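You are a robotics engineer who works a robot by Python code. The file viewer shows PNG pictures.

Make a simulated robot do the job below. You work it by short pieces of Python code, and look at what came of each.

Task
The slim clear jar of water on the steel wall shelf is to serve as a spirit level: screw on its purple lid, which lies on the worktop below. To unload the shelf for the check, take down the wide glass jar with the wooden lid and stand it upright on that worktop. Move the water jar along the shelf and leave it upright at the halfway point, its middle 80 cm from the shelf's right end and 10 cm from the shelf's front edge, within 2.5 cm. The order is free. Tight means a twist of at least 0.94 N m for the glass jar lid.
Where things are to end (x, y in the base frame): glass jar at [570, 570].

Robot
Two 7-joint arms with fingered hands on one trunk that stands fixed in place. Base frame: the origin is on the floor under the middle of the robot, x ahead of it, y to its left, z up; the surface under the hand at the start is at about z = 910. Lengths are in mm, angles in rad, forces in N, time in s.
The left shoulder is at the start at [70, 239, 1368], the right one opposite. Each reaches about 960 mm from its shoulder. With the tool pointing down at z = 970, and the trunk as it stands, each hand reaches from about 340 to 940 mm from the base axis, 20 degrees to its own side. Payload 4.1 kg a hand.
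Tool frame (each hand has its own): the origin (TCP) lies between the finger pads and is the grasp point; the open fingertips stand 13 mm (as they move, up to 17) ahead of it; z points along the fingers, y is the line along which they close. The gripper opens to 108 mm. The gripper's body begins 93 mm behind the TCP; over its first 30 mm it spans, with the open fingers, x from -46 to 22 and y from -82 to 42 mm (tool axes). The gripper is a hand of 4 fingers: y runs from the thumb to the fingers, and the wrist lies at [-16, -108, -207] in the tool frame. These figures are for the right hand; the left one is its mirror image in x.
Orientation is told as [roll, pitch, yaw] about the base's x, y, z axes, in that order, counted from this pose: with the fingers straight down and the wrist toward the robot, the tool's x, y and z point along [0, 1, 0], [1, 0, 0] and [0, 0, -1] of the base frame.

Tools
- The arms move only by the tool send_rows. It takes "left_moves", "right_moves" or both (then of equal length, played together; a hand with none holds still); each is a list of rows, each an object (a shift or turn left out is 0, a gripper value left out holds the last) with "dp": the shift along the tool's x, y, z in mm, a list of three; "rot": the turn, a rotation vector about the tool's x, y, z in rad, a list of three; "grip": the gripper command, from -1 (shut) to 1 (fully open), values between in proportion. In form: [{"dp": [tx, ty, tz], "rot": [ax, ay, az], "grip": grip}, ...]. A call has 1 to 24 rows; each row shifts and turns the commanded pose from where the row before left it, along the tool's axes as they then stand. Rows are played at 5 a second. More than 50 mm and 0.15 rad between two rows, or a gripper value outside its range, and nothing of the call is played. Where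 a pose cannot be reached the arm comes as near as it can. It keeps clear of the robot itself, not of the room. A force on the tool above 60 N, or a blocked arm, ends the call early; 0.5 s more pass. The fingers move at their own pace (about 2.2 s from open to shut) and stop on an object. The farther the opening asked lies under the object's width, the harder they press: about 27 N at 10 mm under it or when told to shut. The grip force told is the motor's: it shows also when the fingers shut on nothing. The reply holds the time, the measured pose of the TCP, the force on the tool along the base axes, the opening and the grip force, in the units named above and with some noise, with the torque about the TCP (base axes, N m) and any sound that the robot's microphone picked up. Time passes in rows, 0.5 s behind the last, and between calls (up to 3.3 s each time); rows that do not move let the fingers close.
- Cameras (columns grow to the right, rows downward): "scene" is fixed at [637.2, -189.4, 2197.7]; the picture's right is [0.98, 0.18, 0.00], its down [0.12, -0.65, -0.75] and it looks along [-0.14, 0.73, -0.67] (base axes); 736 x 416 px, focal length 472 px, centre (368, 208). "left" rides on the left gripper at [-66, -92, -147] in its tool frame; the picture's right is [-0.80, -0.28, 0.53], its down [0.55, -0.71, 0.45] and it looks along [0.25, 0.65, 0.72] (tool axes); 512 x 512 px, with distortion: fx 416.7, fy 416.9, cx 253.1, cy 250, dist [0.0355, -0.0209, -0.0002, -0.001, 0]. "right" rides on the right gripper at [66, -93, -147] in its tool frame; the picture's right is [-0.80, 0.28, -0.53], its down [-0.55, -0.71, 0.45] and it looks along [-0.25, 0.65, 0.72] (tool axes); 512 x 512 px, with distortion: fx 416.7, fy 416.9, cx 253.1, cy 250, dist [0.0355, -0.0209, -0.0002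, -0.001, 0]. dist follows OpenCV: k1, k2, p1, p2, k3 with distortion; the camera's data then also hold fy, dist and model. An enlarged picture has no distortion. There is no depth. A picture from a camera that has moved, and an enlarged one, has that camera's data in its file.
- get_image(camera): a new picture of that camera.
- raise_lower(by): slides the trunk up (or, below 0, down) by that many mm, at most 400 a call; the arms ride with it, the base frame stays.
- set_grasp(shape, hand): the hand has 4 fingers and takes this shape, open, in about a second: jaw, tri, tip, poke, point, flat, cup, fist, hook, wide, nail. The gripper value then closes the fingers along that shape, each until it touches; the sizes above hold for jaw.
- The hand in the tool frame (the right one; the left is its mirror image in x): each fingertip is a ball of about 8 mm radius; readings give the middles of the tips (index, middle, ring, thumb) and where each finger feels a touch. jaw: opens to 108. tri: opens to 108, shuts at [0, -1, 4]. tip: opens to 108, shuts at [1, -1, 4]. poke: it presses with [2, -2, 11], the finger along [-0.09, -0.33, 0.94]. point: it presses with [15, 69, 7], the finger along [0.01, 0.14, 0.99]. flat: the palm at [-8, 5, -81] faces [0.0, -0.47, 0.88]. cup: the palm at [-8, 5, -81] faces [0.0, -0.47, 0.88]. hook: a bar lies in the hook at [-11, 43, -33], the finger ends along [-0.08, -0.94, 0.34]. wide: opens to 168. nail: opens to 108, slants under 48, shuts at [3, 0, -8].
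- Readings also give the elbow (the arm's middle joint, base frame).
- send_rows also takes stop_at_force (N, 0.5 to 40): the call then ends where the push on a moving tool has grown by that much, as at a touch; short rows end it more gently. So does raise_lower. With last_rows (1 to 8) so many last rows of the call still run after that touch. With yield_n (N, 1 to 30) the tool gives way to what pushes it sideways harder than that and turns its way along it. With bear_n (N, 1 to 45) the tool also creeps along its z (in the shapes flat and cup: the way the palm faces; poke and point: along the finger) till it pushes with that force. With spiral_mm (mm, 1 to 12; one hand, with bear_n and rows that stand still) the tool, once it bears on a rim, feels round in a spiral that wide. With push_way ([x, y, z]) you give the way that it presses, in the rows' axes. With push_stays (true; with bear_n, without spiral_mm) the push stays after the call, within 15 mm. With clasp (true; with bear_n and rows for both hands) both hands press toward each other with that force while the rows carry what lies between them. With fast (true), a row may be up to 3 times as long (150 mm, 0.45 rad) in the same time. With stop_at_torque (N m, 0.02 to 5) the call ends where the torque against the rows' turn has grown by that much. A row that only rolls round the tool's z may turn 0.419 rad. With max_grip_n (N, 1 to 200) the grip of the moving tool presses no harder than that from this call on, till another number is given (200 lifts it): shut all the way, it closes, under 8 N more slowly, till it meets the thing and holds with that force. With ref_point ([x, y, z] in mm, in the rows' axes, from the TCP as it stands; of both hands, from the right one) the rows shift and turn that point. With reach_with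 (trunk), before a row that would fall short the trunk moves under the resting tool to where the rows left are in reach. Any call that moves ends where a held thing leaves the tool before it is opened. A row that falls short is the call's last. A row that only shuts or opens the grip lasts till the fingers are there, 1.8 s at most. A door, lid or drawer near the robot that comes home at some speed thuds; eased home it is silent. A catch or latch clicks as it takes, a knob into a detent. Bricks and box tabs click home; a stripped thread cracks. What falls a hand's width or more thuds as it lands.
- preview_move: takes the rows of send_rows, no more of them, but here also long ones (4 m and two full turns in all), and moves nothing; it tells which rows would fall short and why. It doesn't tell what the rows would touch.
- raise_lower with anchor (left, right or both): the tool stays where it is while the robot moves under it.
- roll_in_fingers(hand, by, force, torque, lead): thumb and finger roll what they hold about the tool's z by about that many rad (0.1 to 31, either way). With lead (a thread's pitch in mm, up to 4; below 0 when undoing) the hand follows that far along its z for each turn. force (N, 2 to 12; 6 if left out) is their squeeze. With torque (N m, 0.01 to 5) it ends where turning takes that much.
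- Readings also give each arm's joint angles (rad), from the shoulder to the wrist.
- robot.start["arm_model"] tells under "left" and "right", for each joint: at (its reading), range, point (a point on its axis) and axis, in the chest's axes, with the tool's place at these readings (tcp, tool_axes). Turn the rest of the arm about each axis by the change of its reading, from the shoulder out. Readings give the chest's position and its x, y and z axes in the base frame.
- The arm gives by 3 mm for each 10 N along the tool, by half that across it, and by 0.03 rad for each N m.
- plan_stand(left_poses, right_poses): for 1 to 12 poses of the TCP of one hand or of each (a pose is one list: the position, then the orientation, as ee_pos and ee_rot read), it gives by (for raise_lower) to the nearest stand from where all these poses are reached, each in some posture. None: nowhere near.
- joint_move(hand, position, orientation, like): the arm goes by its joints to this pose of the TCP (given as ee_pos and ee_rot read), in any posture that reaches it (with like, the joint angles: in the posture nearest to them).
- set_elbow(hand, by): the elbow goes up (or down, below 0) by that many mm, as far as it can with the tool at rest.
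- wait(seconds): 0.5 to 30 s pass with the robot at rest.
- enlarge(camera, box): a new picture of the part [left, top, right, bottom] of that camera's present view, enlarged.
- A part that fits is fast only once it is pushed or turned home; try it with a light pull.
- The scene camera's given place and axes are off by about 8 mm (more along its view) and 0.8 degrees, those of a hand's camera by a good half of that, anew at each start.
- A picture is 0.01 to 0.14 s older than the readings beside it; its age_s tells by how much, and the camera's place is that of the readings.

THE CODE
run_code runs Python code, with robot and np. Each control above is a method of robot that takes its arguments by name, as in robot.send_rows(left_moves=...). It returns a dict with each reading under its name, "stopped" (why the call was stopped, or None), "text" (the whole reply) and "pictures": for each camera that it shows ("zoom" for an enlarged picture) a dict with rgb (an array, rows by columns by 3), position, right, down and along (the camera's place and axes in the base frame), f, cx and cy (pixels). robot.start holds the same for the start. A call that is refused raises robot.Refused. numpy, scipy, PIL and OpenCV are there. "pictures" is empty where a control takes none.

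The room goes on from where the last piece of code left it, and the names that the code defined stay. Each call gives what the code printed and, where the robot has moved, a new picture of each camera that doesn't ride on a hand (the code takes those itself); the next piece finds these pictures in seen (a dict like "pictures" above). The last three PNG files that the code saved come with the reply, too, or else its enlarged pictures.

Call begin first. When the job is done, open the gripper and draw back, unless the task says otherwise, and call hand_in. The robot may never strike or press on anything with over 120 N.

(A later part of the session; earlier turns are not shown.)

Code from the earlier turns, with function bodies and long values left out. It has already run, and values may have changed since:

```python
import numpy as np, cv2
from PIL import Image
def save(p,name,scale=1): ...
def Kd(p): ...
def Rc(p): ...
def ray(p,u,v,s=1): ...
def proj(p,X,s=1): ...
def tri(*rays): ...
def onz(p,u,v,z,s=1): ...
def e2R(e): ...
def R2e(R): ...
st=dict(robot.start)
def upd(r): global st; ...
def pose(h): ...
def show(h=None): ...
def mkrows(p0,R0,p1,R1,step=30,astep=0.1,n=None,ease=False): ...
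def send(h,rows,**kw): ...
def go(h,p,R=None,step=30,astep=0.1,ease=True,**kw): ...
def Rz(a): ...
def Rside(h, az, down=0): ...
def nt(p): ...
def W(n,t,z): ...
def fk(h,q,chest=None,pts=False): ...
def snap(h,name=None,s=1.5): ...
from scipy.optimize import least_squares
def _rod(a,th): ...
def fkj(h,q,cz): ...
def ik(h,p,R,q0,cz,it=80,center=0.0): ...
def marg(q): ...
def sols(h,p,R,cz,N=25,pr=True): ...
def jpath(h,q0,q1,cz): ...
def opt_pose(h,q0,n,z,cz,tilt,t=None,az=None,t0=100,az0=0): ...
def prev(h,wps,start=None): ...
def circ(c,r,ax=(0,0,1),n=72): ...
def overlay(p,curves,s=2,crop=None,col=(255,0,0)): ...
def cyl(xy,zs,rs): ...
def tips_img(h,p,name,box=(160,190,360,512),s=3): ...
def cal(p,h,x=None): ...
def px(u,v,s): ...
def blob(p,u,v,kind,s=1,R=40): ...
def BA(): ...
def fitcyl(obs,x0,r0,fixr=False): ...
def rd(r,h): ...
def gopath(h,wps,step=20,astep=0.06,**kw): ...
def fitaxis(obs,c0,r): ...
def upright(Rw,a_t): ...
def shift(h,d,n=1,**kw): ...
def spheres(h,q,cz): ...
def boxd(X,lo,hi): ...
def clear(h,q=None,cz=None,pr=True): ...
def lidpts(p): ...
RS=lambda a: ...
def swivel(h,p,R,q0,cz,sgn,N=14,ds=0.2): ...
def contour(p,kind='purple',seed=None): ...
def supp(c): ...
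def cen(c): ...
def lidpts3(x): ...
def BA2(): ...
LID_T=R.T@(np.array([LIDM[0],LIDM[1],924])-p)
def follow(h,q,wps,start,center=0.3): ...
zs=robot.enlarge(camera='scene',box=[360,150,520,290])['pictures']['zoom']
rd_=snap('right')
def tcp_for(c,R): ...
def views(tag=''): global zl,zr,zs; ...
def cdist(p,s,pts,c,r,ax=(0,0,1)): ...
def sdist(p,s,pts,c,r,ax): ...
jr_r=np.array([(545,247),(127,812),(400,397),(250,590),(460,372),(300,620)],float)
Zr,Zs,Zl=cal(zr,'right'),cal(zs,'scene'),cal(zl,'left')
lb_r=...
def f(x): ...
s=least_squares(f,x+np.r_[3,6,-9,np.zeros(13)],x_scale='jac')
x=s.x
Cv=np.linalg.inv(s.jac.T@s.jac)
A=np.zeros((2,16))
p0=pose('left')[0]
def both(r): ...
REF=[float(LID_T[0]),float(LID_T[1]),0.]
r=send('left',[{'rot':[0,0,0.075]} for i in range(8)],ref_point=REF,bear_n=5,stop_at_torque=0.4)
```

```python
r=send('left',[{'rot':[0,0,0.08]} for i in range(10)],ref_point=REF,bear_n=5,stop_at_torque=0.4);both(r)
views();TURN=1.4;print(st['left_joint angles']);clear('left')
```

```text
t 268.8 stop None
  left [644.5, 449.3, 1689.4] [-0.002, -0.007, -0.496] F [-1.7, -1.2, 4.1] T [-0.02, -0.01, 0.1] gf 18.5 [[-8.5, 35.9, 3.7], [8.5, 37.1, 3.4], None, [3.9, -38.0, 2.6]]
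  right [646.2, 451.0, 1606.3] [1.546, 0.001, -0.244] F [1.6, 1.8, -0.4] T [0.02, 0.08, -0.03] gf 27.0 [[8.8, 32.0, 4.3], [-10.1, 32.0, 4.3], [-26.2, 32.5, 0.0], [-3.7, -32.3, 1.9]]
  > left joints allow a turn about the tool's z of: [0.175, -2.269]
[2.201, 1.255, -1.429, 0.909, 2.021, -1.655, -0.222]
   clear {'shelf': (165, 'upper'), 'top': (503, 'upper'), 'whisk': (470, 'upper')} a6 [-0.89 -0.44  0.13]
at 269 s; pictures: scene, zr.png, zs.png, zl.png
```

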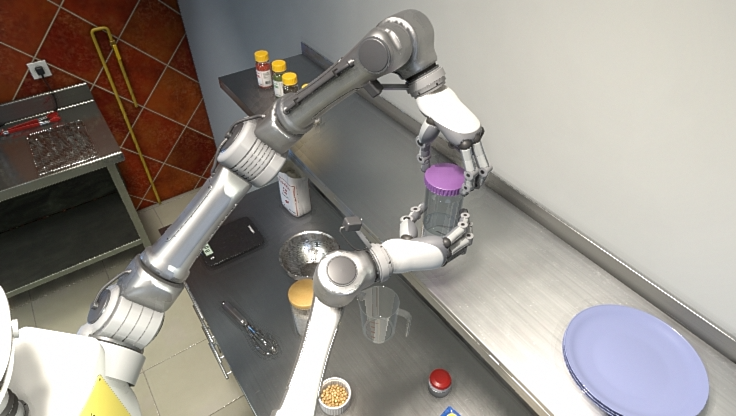

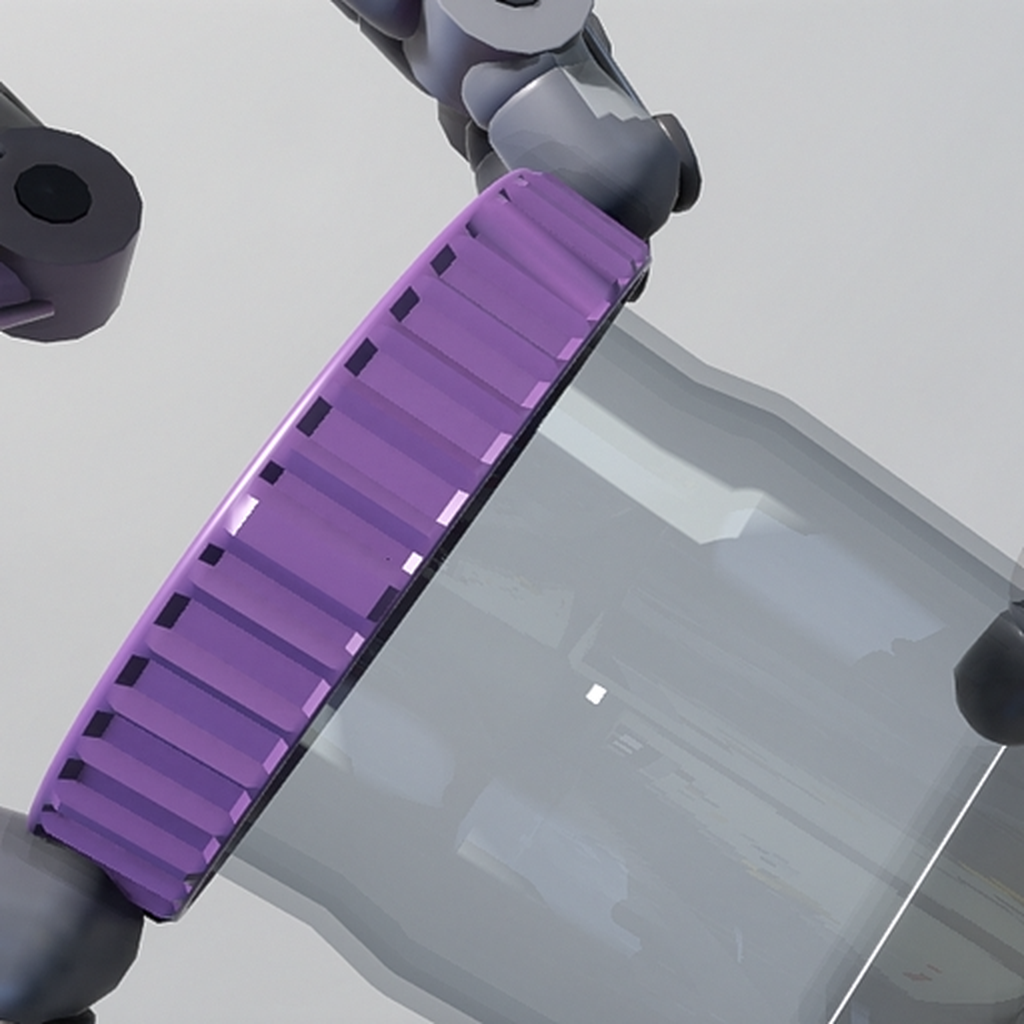

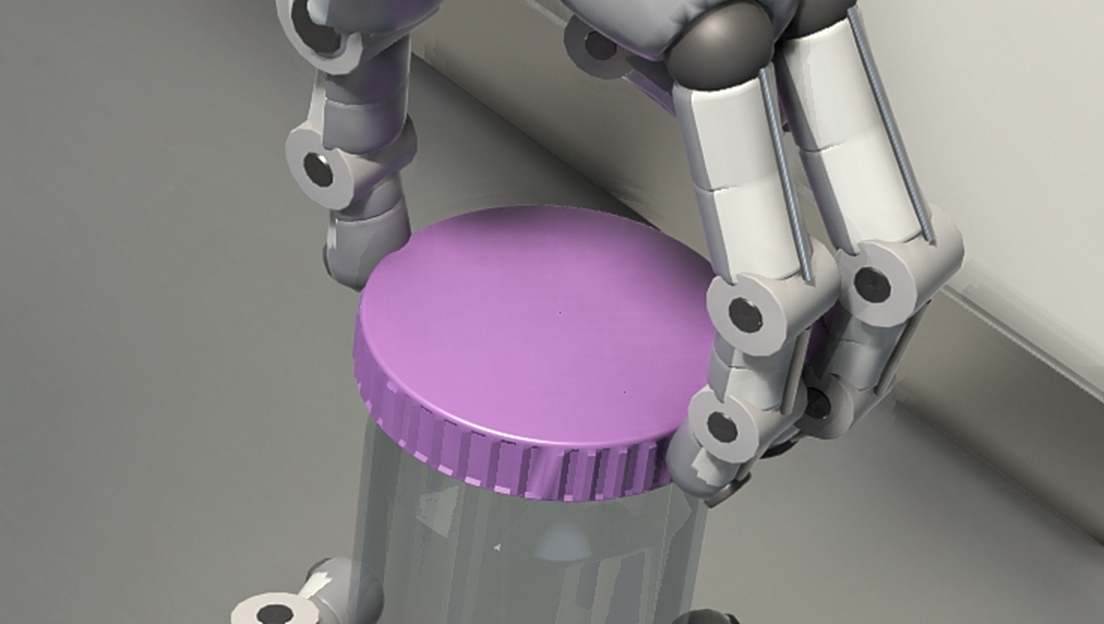

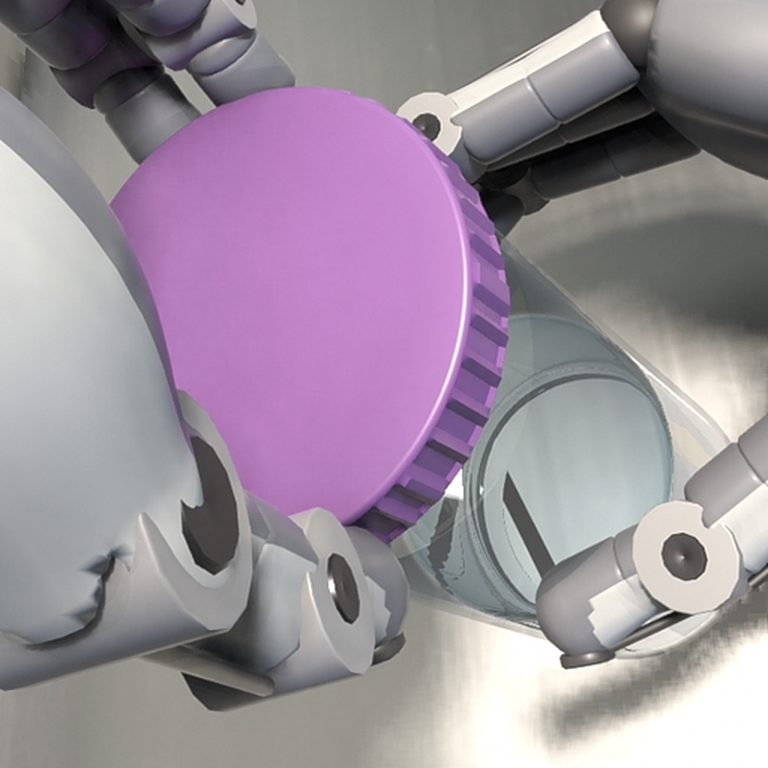

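```python
def regrip(back,z=None):
    send('left',[{'grip':0.68},{}])
    p,R=pose('left')
    n=int(np.ceil(back/0.14));rows=[{'rot':[0,0,-back/n]} for i in range(n)]
    if z is not None: rows[0]['dp']=[0,0,float(p[2]-z)]
    send('left',rows+[{}],ref_point=REF);print('after back',pose('left')[0],st['left_ee_rot'],st['left_wrist_force'])
    send('left',[{'grip':0.45},{},{'grip':-1},{},{}],max_grip_n=200);r=upd(robot.wait(seconds=1.5));both(r)
regrip(1.4,1688.5)
r=send('left',[{'rot':[0,0,0.1]} for i in range(14)],ref_point=REF,bear_n=4,stop_at_torque=0.45);both(r)
views()
```

```text
after back [ 648.   449.9 1687.2] [-0.005, -0.003, 0.903] [0.4, 0.6, -0.6]
t 278.5 stop None
  left [648.1, 449.6, 1686.9] [-0.003, -0.001, 0.901] F [-1.29, 0.26, -0.21] T [-0.05, 0.0, -0.02] gf 27.0 [[-9.5, 34.7, 4.0], [7.9, 36.3, 4.2], None, [3.0, -38.5, 3.6]]
  right [646.5, 450.9, 1606.4] [1.544, -0.001, -0.241] F [1.32, -0.25, 0.08] T [0.0, 0.03, 0.05] gf 27.2 [[9.5, 32.2, 4.0], [-8.7, 31.7, 4.1], [-26.4, 31.9, 0.1], [-4.2, -32.0, 1.8]]
t 281.8 stop None
  left [644.0, 447.6, 1685.6] [0.001, -0.003, -0.499] F [0.1, 1.0, 2.2] T [-0.09, -0.05, 0.06] gf 27.0 [[-8.9, 34.8, 4.4], [7.4, 36.1, 3.8], None, [3.0, -37.9, 2.4]]
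  right [645.4, 451.5, 1606.1] [1.544, -0.001, -0.244] F [0.6, -1.1, 0.4] T [0.02, 0.06, -0.08] gf 26.7 [[8.9, 31.6, 4.2], [-9.0, 31.9, 3.9], [-26.9, 32.0, -0.1], [-3.6, -31.7, 1.7]]
  > left joints allow a turn about the tool's z of: [0.349, -2.269]
at 282 s; pictures: scene, zr.png, zs.png, zl.png
```

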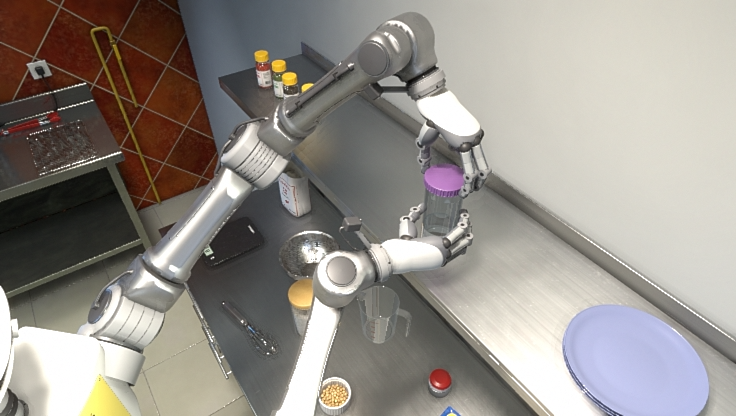

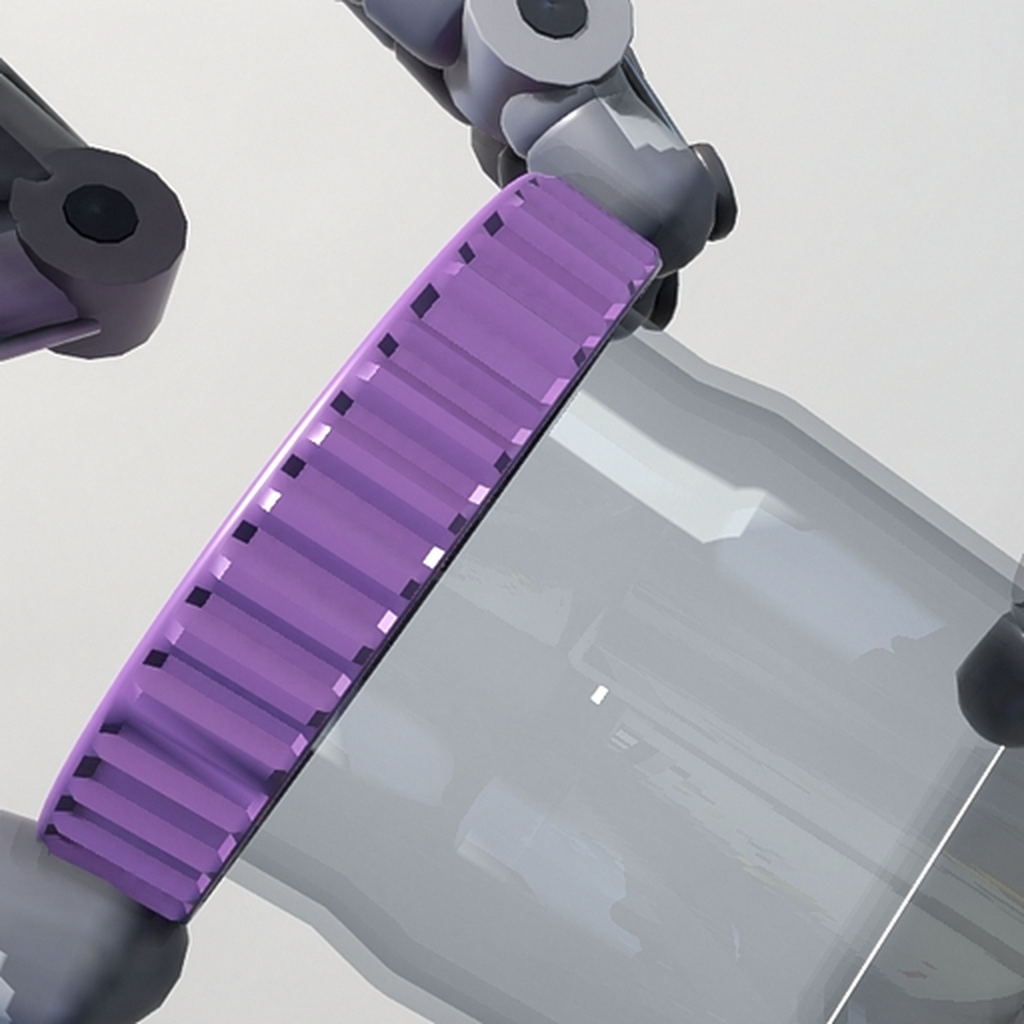

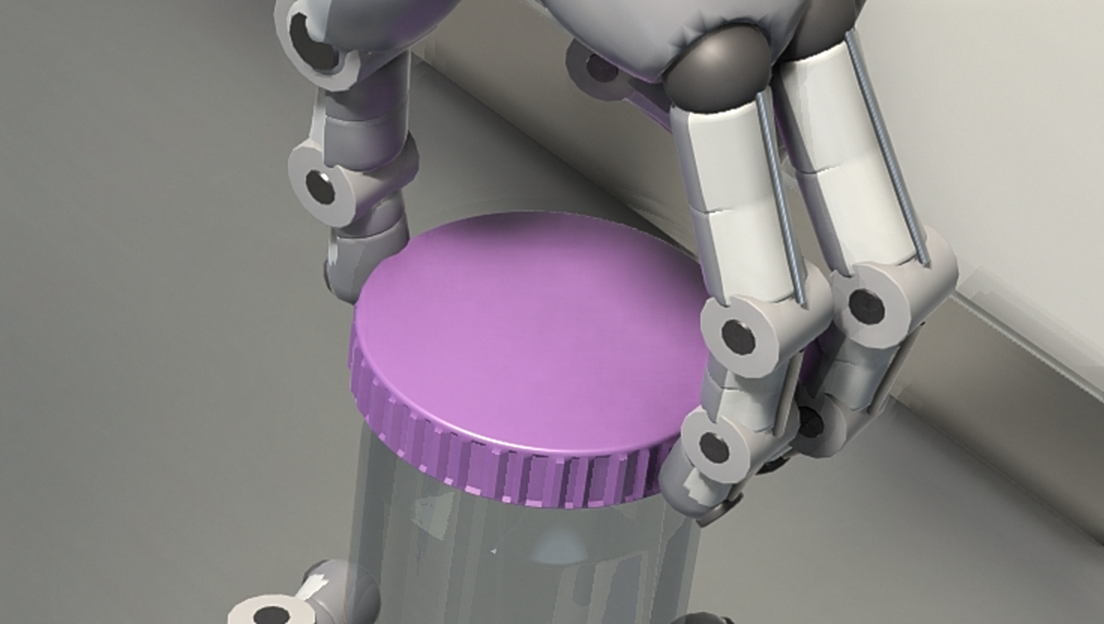

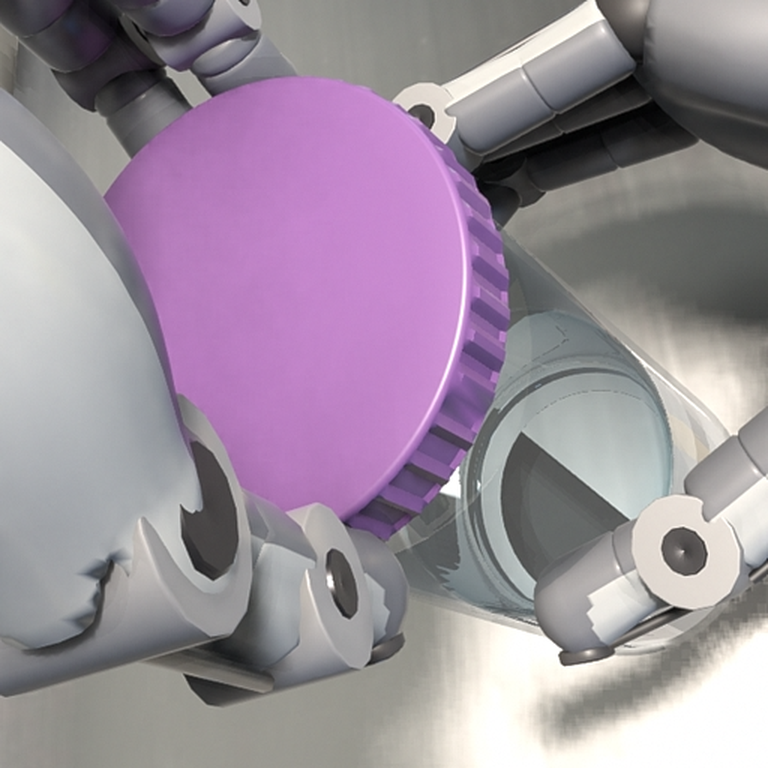

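```python
TURN=2.8
for k in range(2):
    regrip(1.4,pose('left')[0][2]+0.8)
    y0=st['left_ee_rot'][2]
    r=send('left',[{'rot':[0,0,0.08]} for i in range(17)]+[{'rot':[0,0,0.04]}],ref_point=REF,bear_n=4,stop_at_torque=0.45);both(r)
    TURN+=y0-st['left_ee_rot'][2];print('TURN',TURN)
    if r['stopped']:break
views()
```

```text
after back [ 648.   448.9 1687.1] [-0.005, -0.008, 0.902] [0.2, 1.3, 0.4]
t 290.7 stop None
  left [648.0, 449.0, 1686.8] [-0.004, -0.007, 0.899] F [-0.98, 1.28, -0.05] T [-0.02, 0.05, -0.04] gf 27.2 [[-9.0, 33.0, 4.6], [7.8, 35.5, 4.0], None, [4.7, -40.4, 2.7]]
  right [645.8, 451.5, 1606.1] [1.544, 0.001, -0.242] F [0.52, -1.0, 0.06] T [0.02, 0.11, 0.04] gf 27.0 [[9.0, 32.5, 3.7], [-8.9, 31.6, 4.8], [-27.0, 32.2, 0.2], [-3.6, -32.4, 1.9]]
t 294.8 stop None
  left [644.6, 446.7, 1684.8] [0.001, -0.009, -0.497] F [-0.1, -1.7, 4.1] T [-0.02, -0.06, 0.02] gf 27.3 [[-8.4, 33.6, 4.2], [8.5, 35.6, 4.3], None, [4.5, -40.5, 2.9]]
  right [645.3, 452.0, 1606.0] [1.544, 0.001, -0.244] F [0.9, 0.5, -0.7] T [0.02, 0.06, -0.04] gf 27.4 [[9.4, 31.7, 3.6], [-9.1, 32.4, 4.5], [-27.0, 31.9, 0.7], [-3.8, -33.4, 2.3]]
  > left joints allow a turn about the tool's z of: [0.349, -2.269]
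TURN 4.196
after back [ 647.   448.5 1686.1] [-0.005, -0.003, 0.901] [-0.2, -0.5, 0.0]
t 303.6 stop None
  left [647.4, 448.3, 1685.9] [-0.004, -0.003, 0.9] F [0.11, 0.46, -0.12] T [0.01, 0.01, 0.03] gf 27.2 [[-8.0, 35.3, 3.5], [9.5, 35.7, 3.8], None, [4.1, -39.8, 2.8]]
  right [645.9, 451.6, 1606.1] [1.544, -0.001, -0.242] F [0.15, -0.15, 0.2] T [0.05, 0.02, 0.02] gf 27.2 [[8.8, 31.2, 3.3], [-8.2, 32.1, 4.0], [-26.9, 32.7, -0.2], [-3.7, -32.9, 1.5]]
STOPPED: stopped in row 5 (left hand): the torque grew by the amount asked; the commanded pose is now the measured one
t 305.1 stop stopped in row 5 (left hand): the torque grew by the amount asked; the commanded pose is now the measured one
  left [648.2, 448.2, 1685.1] [0.0, -0.001, 0.627] F [0.0, -1.6, 0.4] T [0.0, 0.02, 0.03] gf 27.1 [[-7.8, 33.3, 4.3], [8.8, 34.6, 4.1], None, [2.4, -40.5, 2.8]]
  right [646.3, 451.3, 1607.5] [1.543, 0.003, -0.259] F [-0.6, 2.4, 1.7] T [0.0, -0.03, 0.0] gf 26.9 [[8.1, 31.0, 2.2], [-9.7, 32.9, 1.9], [-27.3, 31.7, -0.4], [-4.4, -33.2, 1.9]]
  > left joints allow a turn about the tool's z of: [1.396, -1.047]
  > stopped in row 5 (left hand): the torque grew by the amount asked; the commanded pose is now the measured one
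TURN 4.468999999999999
at 306 s; pictures: scene, zr.png, zs.png, zl.png
```

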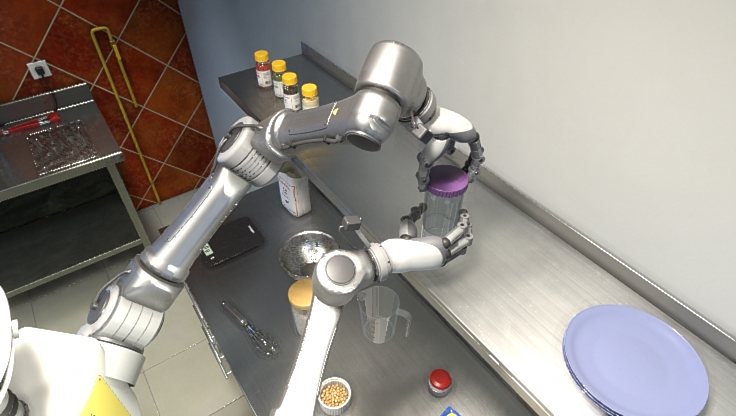

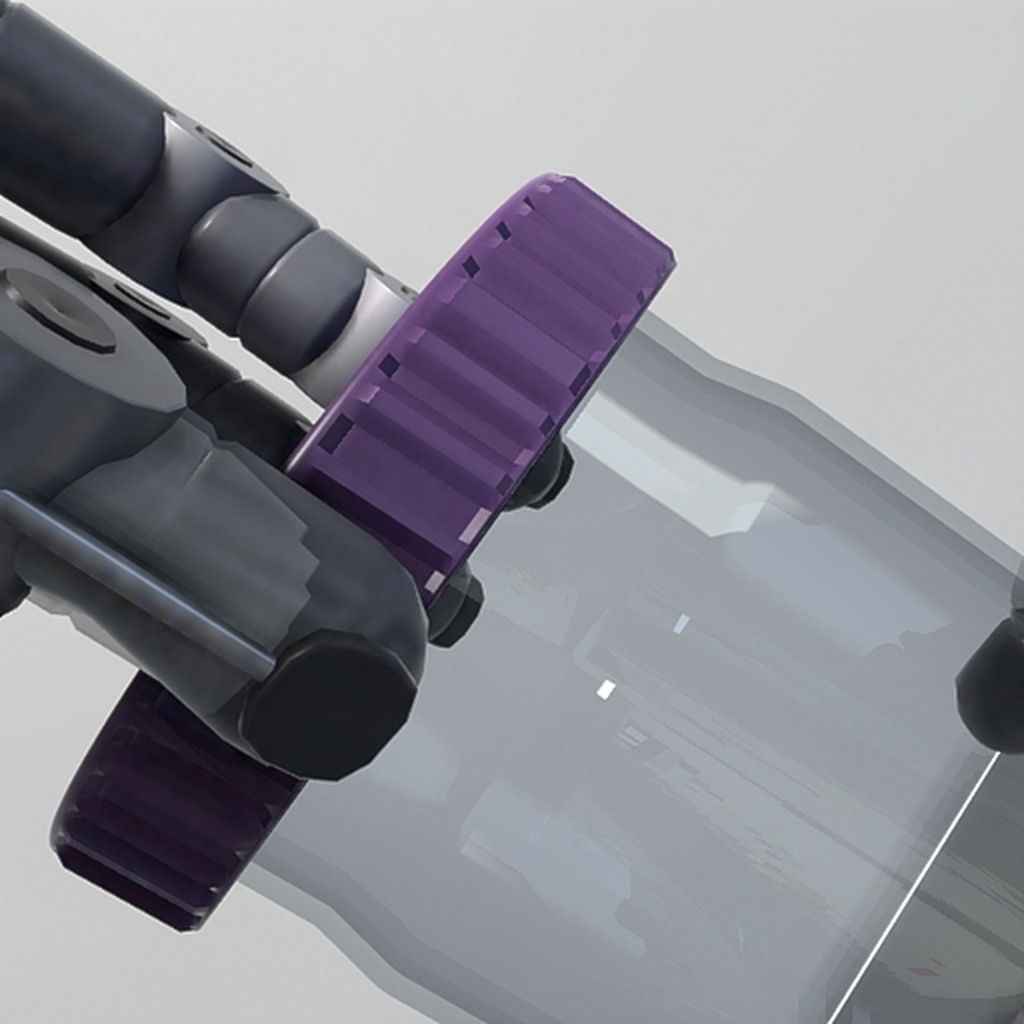

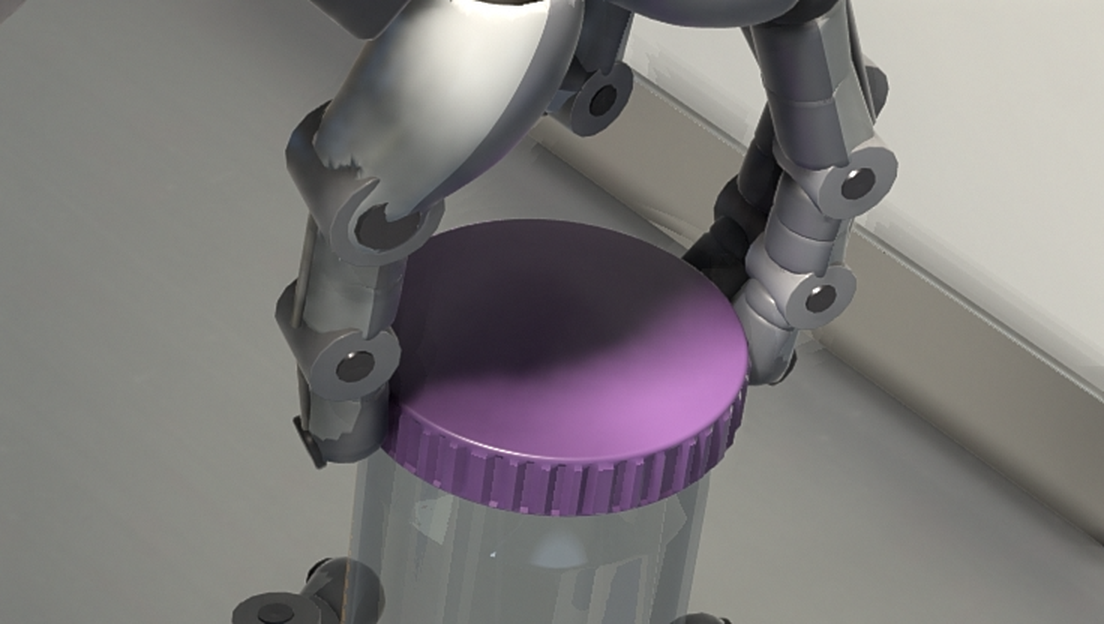

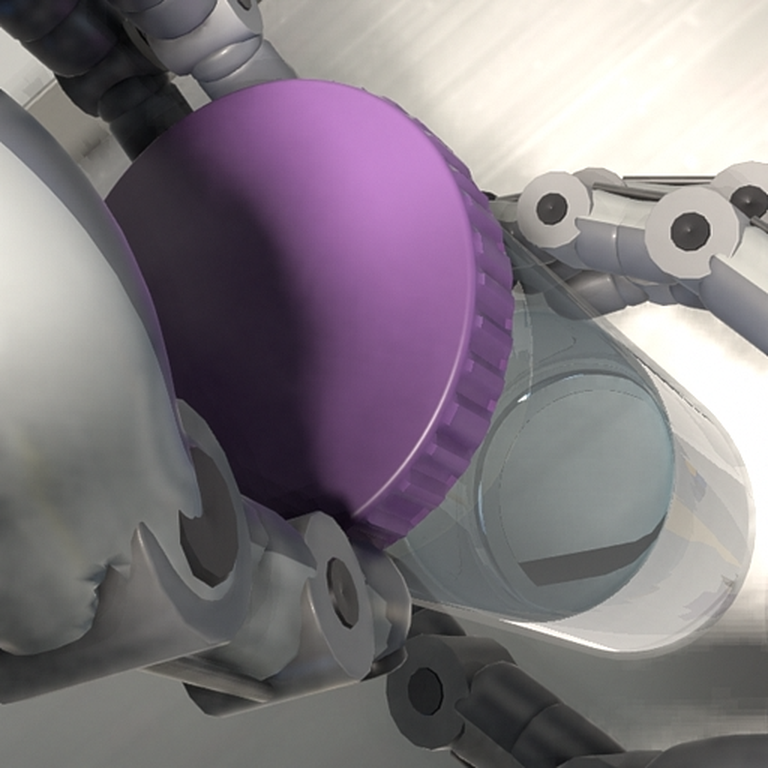

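```python
LOG=[]
def tstep(a):
    r=send('left',[{'rot':[0,0,a]},{},{}],ref_point=REF)
    LOG.append((r['left_ee_rot'][2],r['left_ft_torque'][2],r['right_ft_torque'][2]))
    print('yawL',r['left_ee_rot'][2],'yawR',r['right_ee_rot'][2],'TL',r['left_ft_torque'],'TR',r['right_ft_torque'],'F',r['left_mean force'],'gf',r['left_grip_force'],r['right_grip_force'],r['stopped'],[l for l in r['text'].split('\n') if 'sound' in l.lower() or 'heard' in l.lower()])
    return r
for i in range(8):
    r=tstep(0.025)
    if r['left_ft_torque'][2]>1.0 or r['stopped']:break
both(r);views()
```

```text
yawL 0.606 yawR -0.262 TL [0.02, -0.01, 0.2] TR [-0.04, -0.03, -0.19] F [0.14, -1.66, 0.19] gf 26.7 26.8 None []
yawL 0.587 yawR -0.263 TL [0.01, -0.04, 0.26] TR [-0.01, -0.07, -0.31] F [0.68, -1.27, 0.17] gf 27.0 26.7 None []
yawL 0.563 yawR -0.27 TL [0.01, 0.0, 0.45] TR [-0.02, -0.06, -0.41] F [0.19, -2.5, 0.5] gf 26.9 27.2 None []
yawL 0.54 yawR -0.27 TL [0.04, 0.0, 0.44] TR [0.02, 0.02, -0.41] F [-0.43, -1.95, 0.02] gf 26.5 27.4 None []
yawL 0.519 yawR -0.27 TL [-0.02, -0.02, 0.47] TR [0.01, -0.04, -0.4] F [-0.38, -2.74, 0.67] gf 27.0 26.8 None []
yawL 0.496 yawR -0.272 TL [-0.03, 0.09, 0.49] TR [0.04, -0.02, -0.48] F [-0.5, -3.42, 1.28] gf 26.7 27.8 None []
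yawL 0.466 yawR -0.272 TL [-0.02, 0.12, 0.53] TR [0.01, -0.04, -0.5] F [-0.85, -3.86, 3.05] gf 27.2 26.9 None []
yawL 0.449 yawR -0.272 TL [-0.03, 0.08, 0.56] TR [0.02, -0.02, -0.53] F [-0.25, -3.76, 1.92] gf 26.7 27.0 None []
t 314.4 stop None
  left [646.4, 447.5, 1684.6] [-0.003, 0.002, 0.449] F [-0.25, -3.76, 1.92] T [-0.03, 0.08, 0.56] gf 26.7 [[-7.1, 34.0, 4.0], [7.4, 34.4, 4.0], None, [4.6, -40.1, 1.9]]
  right [646.9, 452.2, 1605.8] [1.542, 0.001, -0.272] F [0.1, 4.29, 0.63] T [0.02, -0.02, -0.53] gf 27.0 [[9.1, 29.4, 3.2], [-9.1, 29.8, 2.7], [-26.4, 32.6, -0.8], [-3.7, -32.4, 0.9]]
  > left joints allow a turn about the tool's z of: [1.222, -1.396]
at 315 s; pictures: scene, zr.png, zs.png, zl.png
```

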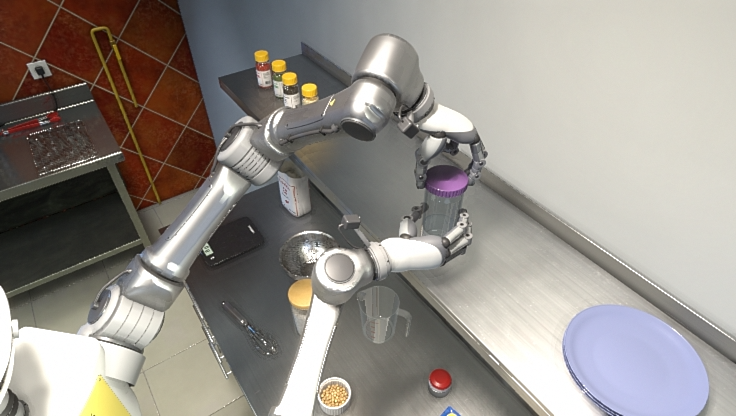

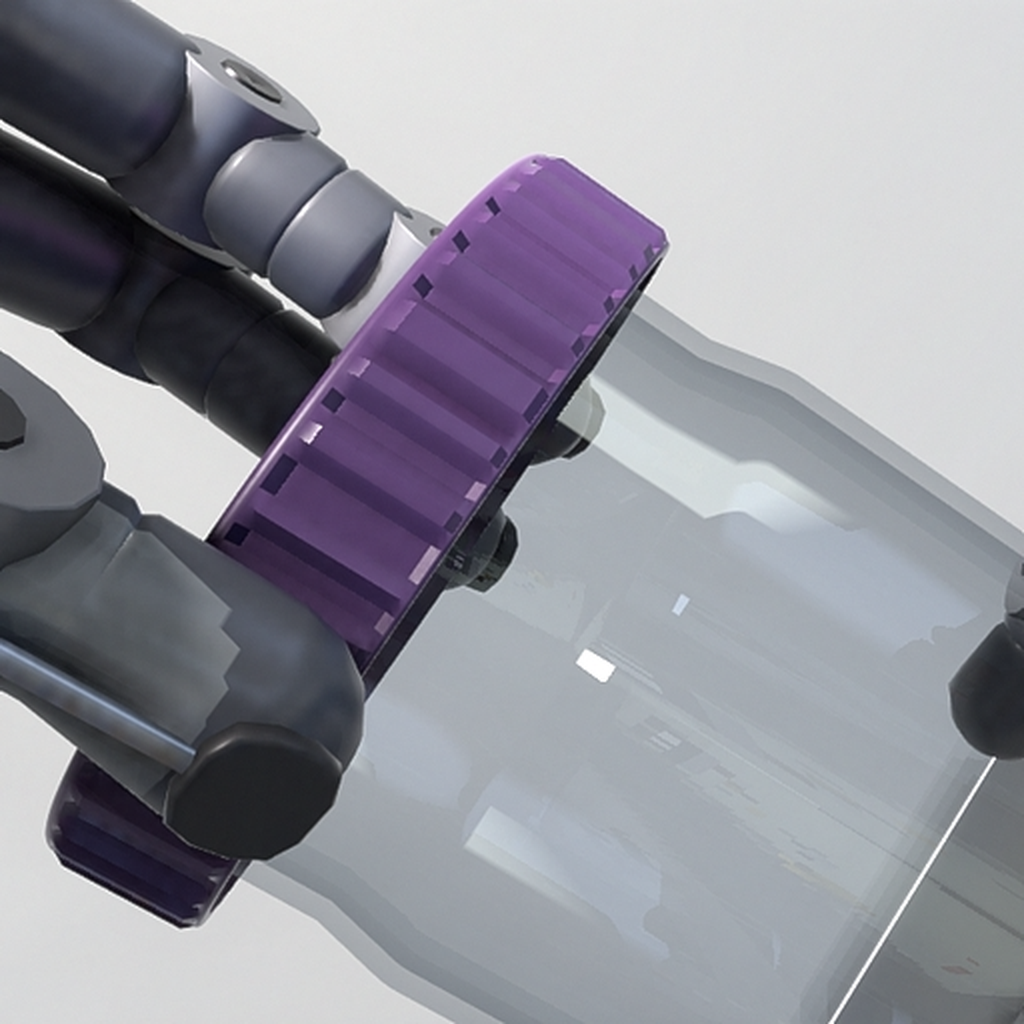

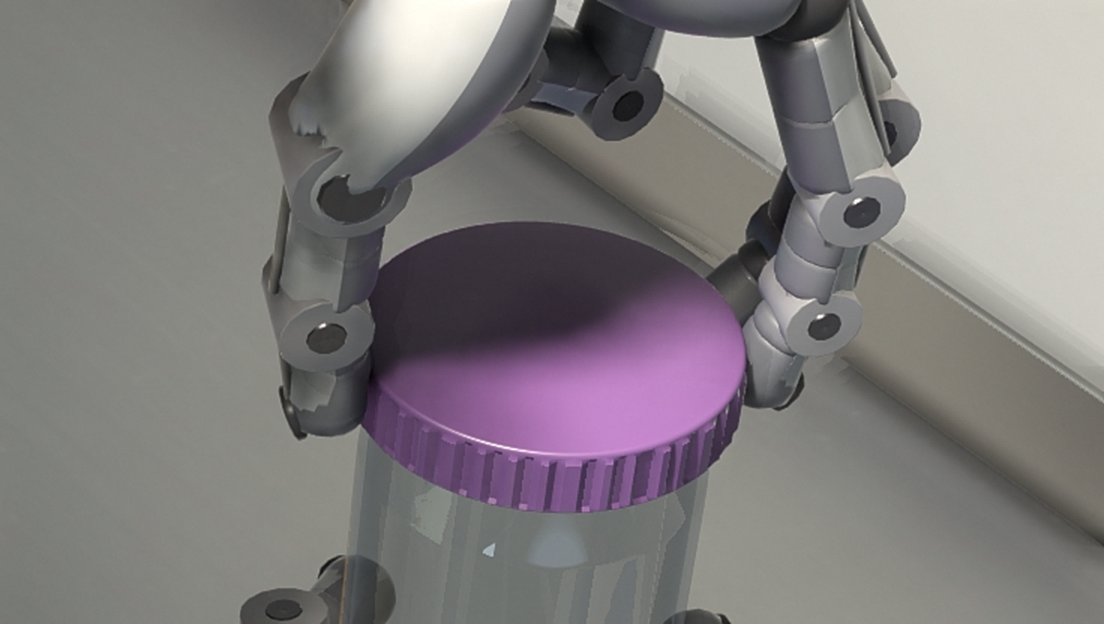

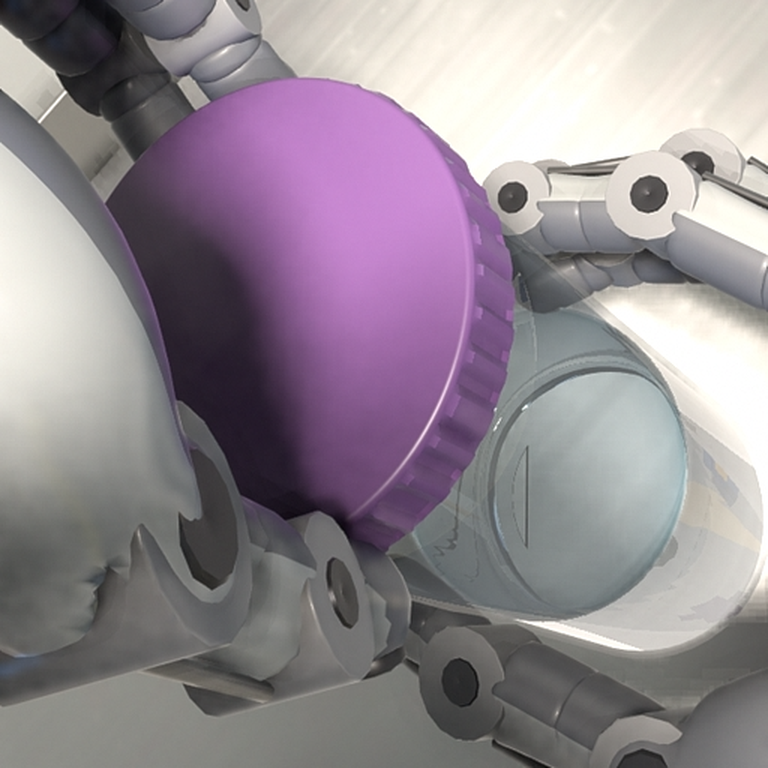

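```python
print(st['right_fingertips'],st['right_gripper_width'],st['left_fingertips'],st['left_gripper_width'])
zrA=zr
r=tstep(-0.05);r=tstep(-0.015);both(r);print(st['right_fingertips'])
re_=snap('right');sc=robot.enlarge(camera='scene',box=[385,155,508,275])['pictures']['zoom']
Image.fromarray(np.hstack([rd_['rgb'],re_['rgb']])).resize((1536,768),Image.LANCZOS).save('ab.png');save(sc,'sc.png',2)
```

```text
[[9.7, 34.1, 5.0], [-9.4, 35.1, 4.0], [-26.5, 37.6, 1.1], [-2.7, -36.3, 3.1]] 48.6 [[-9.8, 39.0, 3.9], [9.0, 38.7, 4.0], [27.6, -4.3, -70.4], [5.3, -43.9, 1.9]] 60.3
yawL 0.485 yawR -0.263 TL [-0.08, 0.06, 0.28] TR [0.04, -0.04, -0.3] F [-0.83, -2.78, 1.57] gf 27.1 26.9 None []
yawL 0.494 yawR -0.261 TL [-0.04, 0.05, 0.2] TR [0.03, -0.04, -0.25] F [-0.62, -3.2, 1.8] gf 27.3 26.3 None []
t 317.2 stop None
  left [646.7, 447.1, 1684.6] [-0.001, 0.002, 0.494] F [-0.62, -3.2, 1.8] T [-0.04, 0.05, 0.2] gf 27.3 [[-8.9, 34.1, 3.6], [7.9, 34.7, 3.4], None, [3.0, -39.9, 1.0]]
  right [646.9, 451.9, 1605.7] [1.543, 0.001, -0.261] F [0.81, 3.57, 0.49] T [0.03, -0.04, -0.25] gf 26.3 [[8.9, 30.4, 3.0], [-9.0, 30.7, 2.7], [-27.2, 31.7, -1.0], [-3.1, -31.1, 0.5]]
  > left joints allow a turn about the tool's z of: [1.222, -1.222]
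[[9.7, 34.1, 5.0], [-9.1, 36.4, 3.7], [-26.5, 37.6, 1.1], [-2.7, -36.3, 3.1]]
at 317 s; pictures: scene, ab.png, sc.png
```

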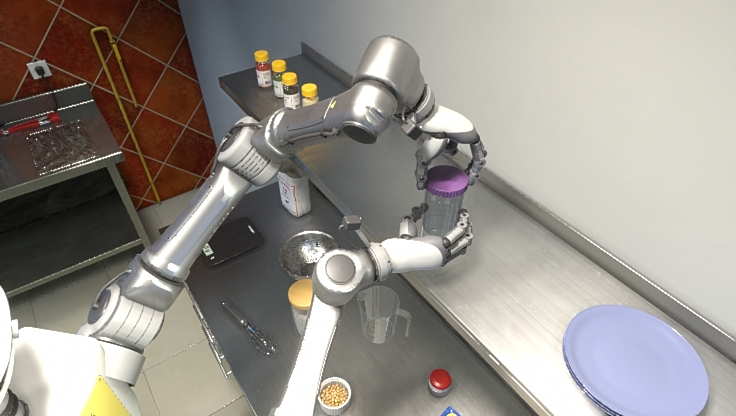

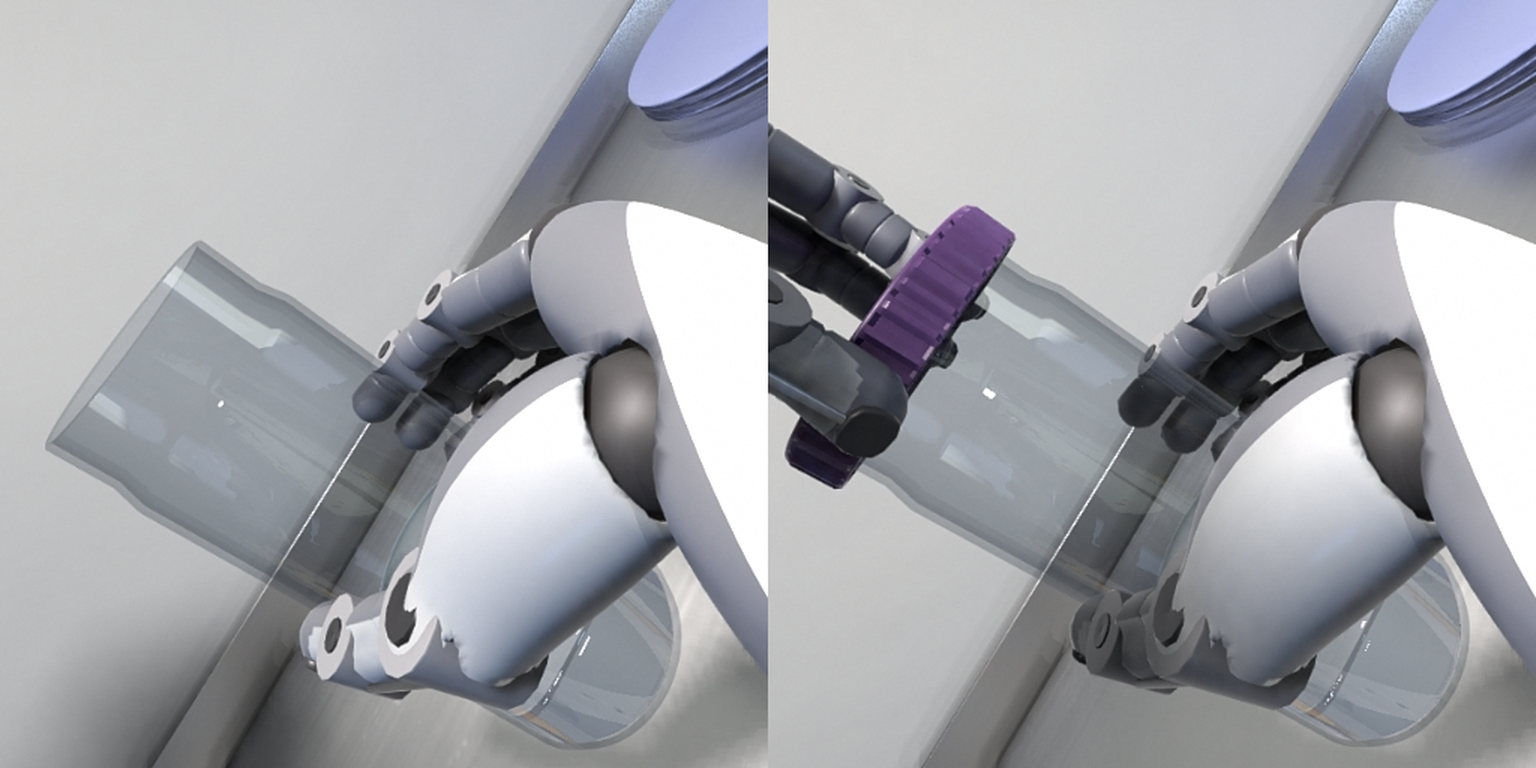

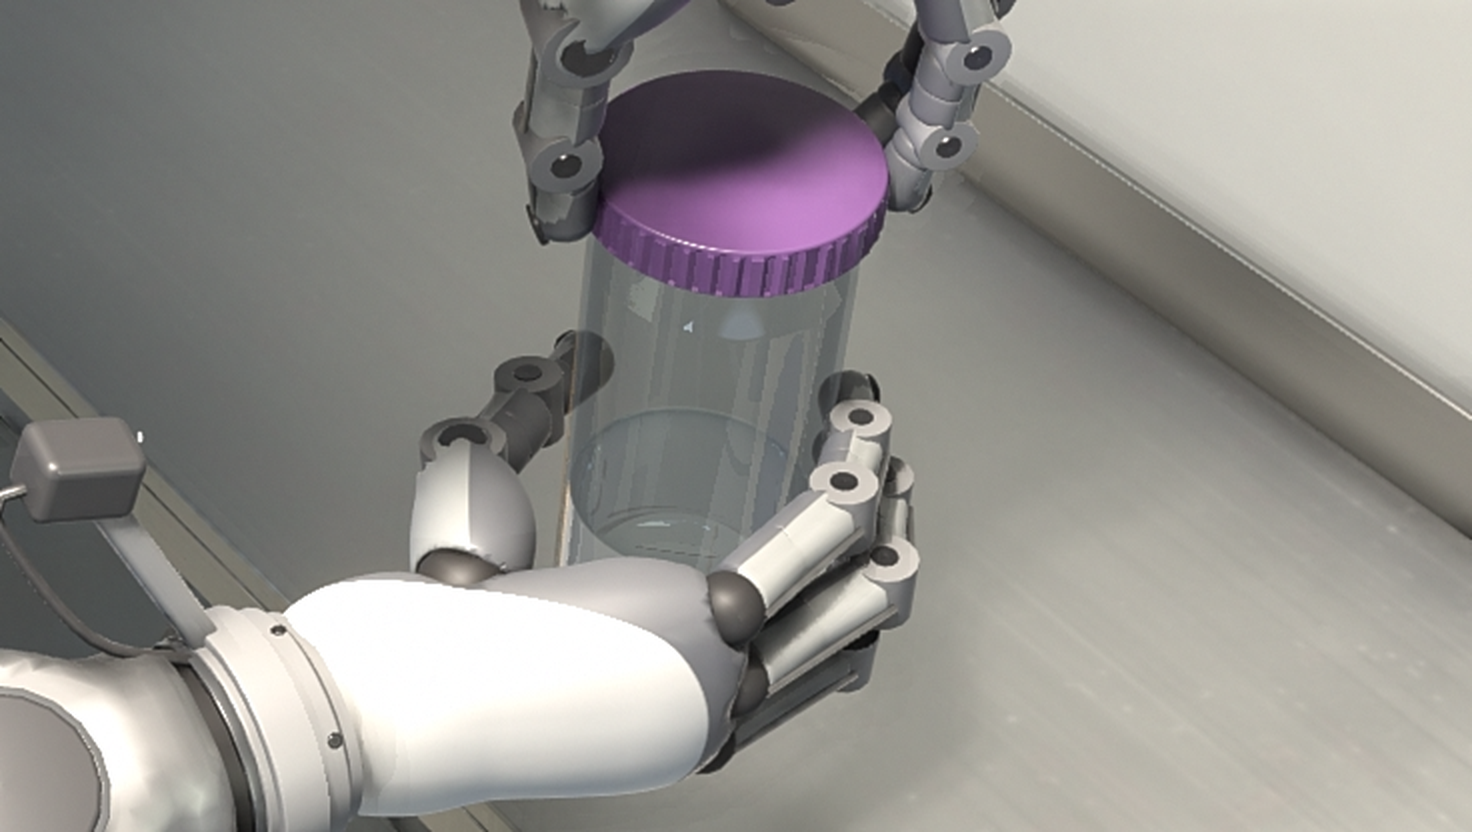

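```python
r=tstep(-0.025)
r=send('right',[{'grip':0.3},{},{'grip':0.55},{}]);both(r)
r=send('left',[{'grip':0.45},{},{'grip':0.68},{}]);both(r)
upd(robot.wait(seconds=1));rf=snap('right');save(rf,'r.png',2)
sc=robot.enlarge(camera='scene',box=[385,155,508,275])['pictures']['zoom'];save(sc,'sc.png',2)
```

```text
yawL 0.517 yawR -0.255 TL [-0.06, 0.08, 0.02] TR [0.01, -0.11, 0.02] F [-0.63, -2.6, 3.19] gf 27.1 26.4 None []
t 320.8 stop None
  left [647.6, 446.5, 1685.0] [-0.002, -0.002, 0.519] F [-0.39, -1.43, 3.06] T [-0.05, 0.04, 0.02] gf 27.2 [[-9.0, 33.6, 4.8], [7.9, 35.1, 3.8], None, [3.3, -39.8, 3.2]]
  right [647.7, 450.7, 1607.3] [1.543, 0.0, -0.255] F [0.48, 0.79, -0.09] T [0.0, 0.02, 0.01] gf 0.0 None
  > right joints allow a turn about the tool's z of: [0.698, -0.698]
t 322.9 stop None
  left [647.0, 447.7, 1683.3] [0.0, -0.002, 0.519] F [-0.07, -0.31, 0.81] T [-0.03, -0.02, 0.03] gf 0.1 None
  right [648.0, 451.0, 1607.1] [1.543, 0.0, -0.255] F [0.05, -0.12, -0.1] T [0.0, 0.0, 0.02] gf 0.1 None
  > left joints allow a turn about the tool's z of: [1.222, -1.222]
at 324 s; pictures: scene, r.png, sc.png
```

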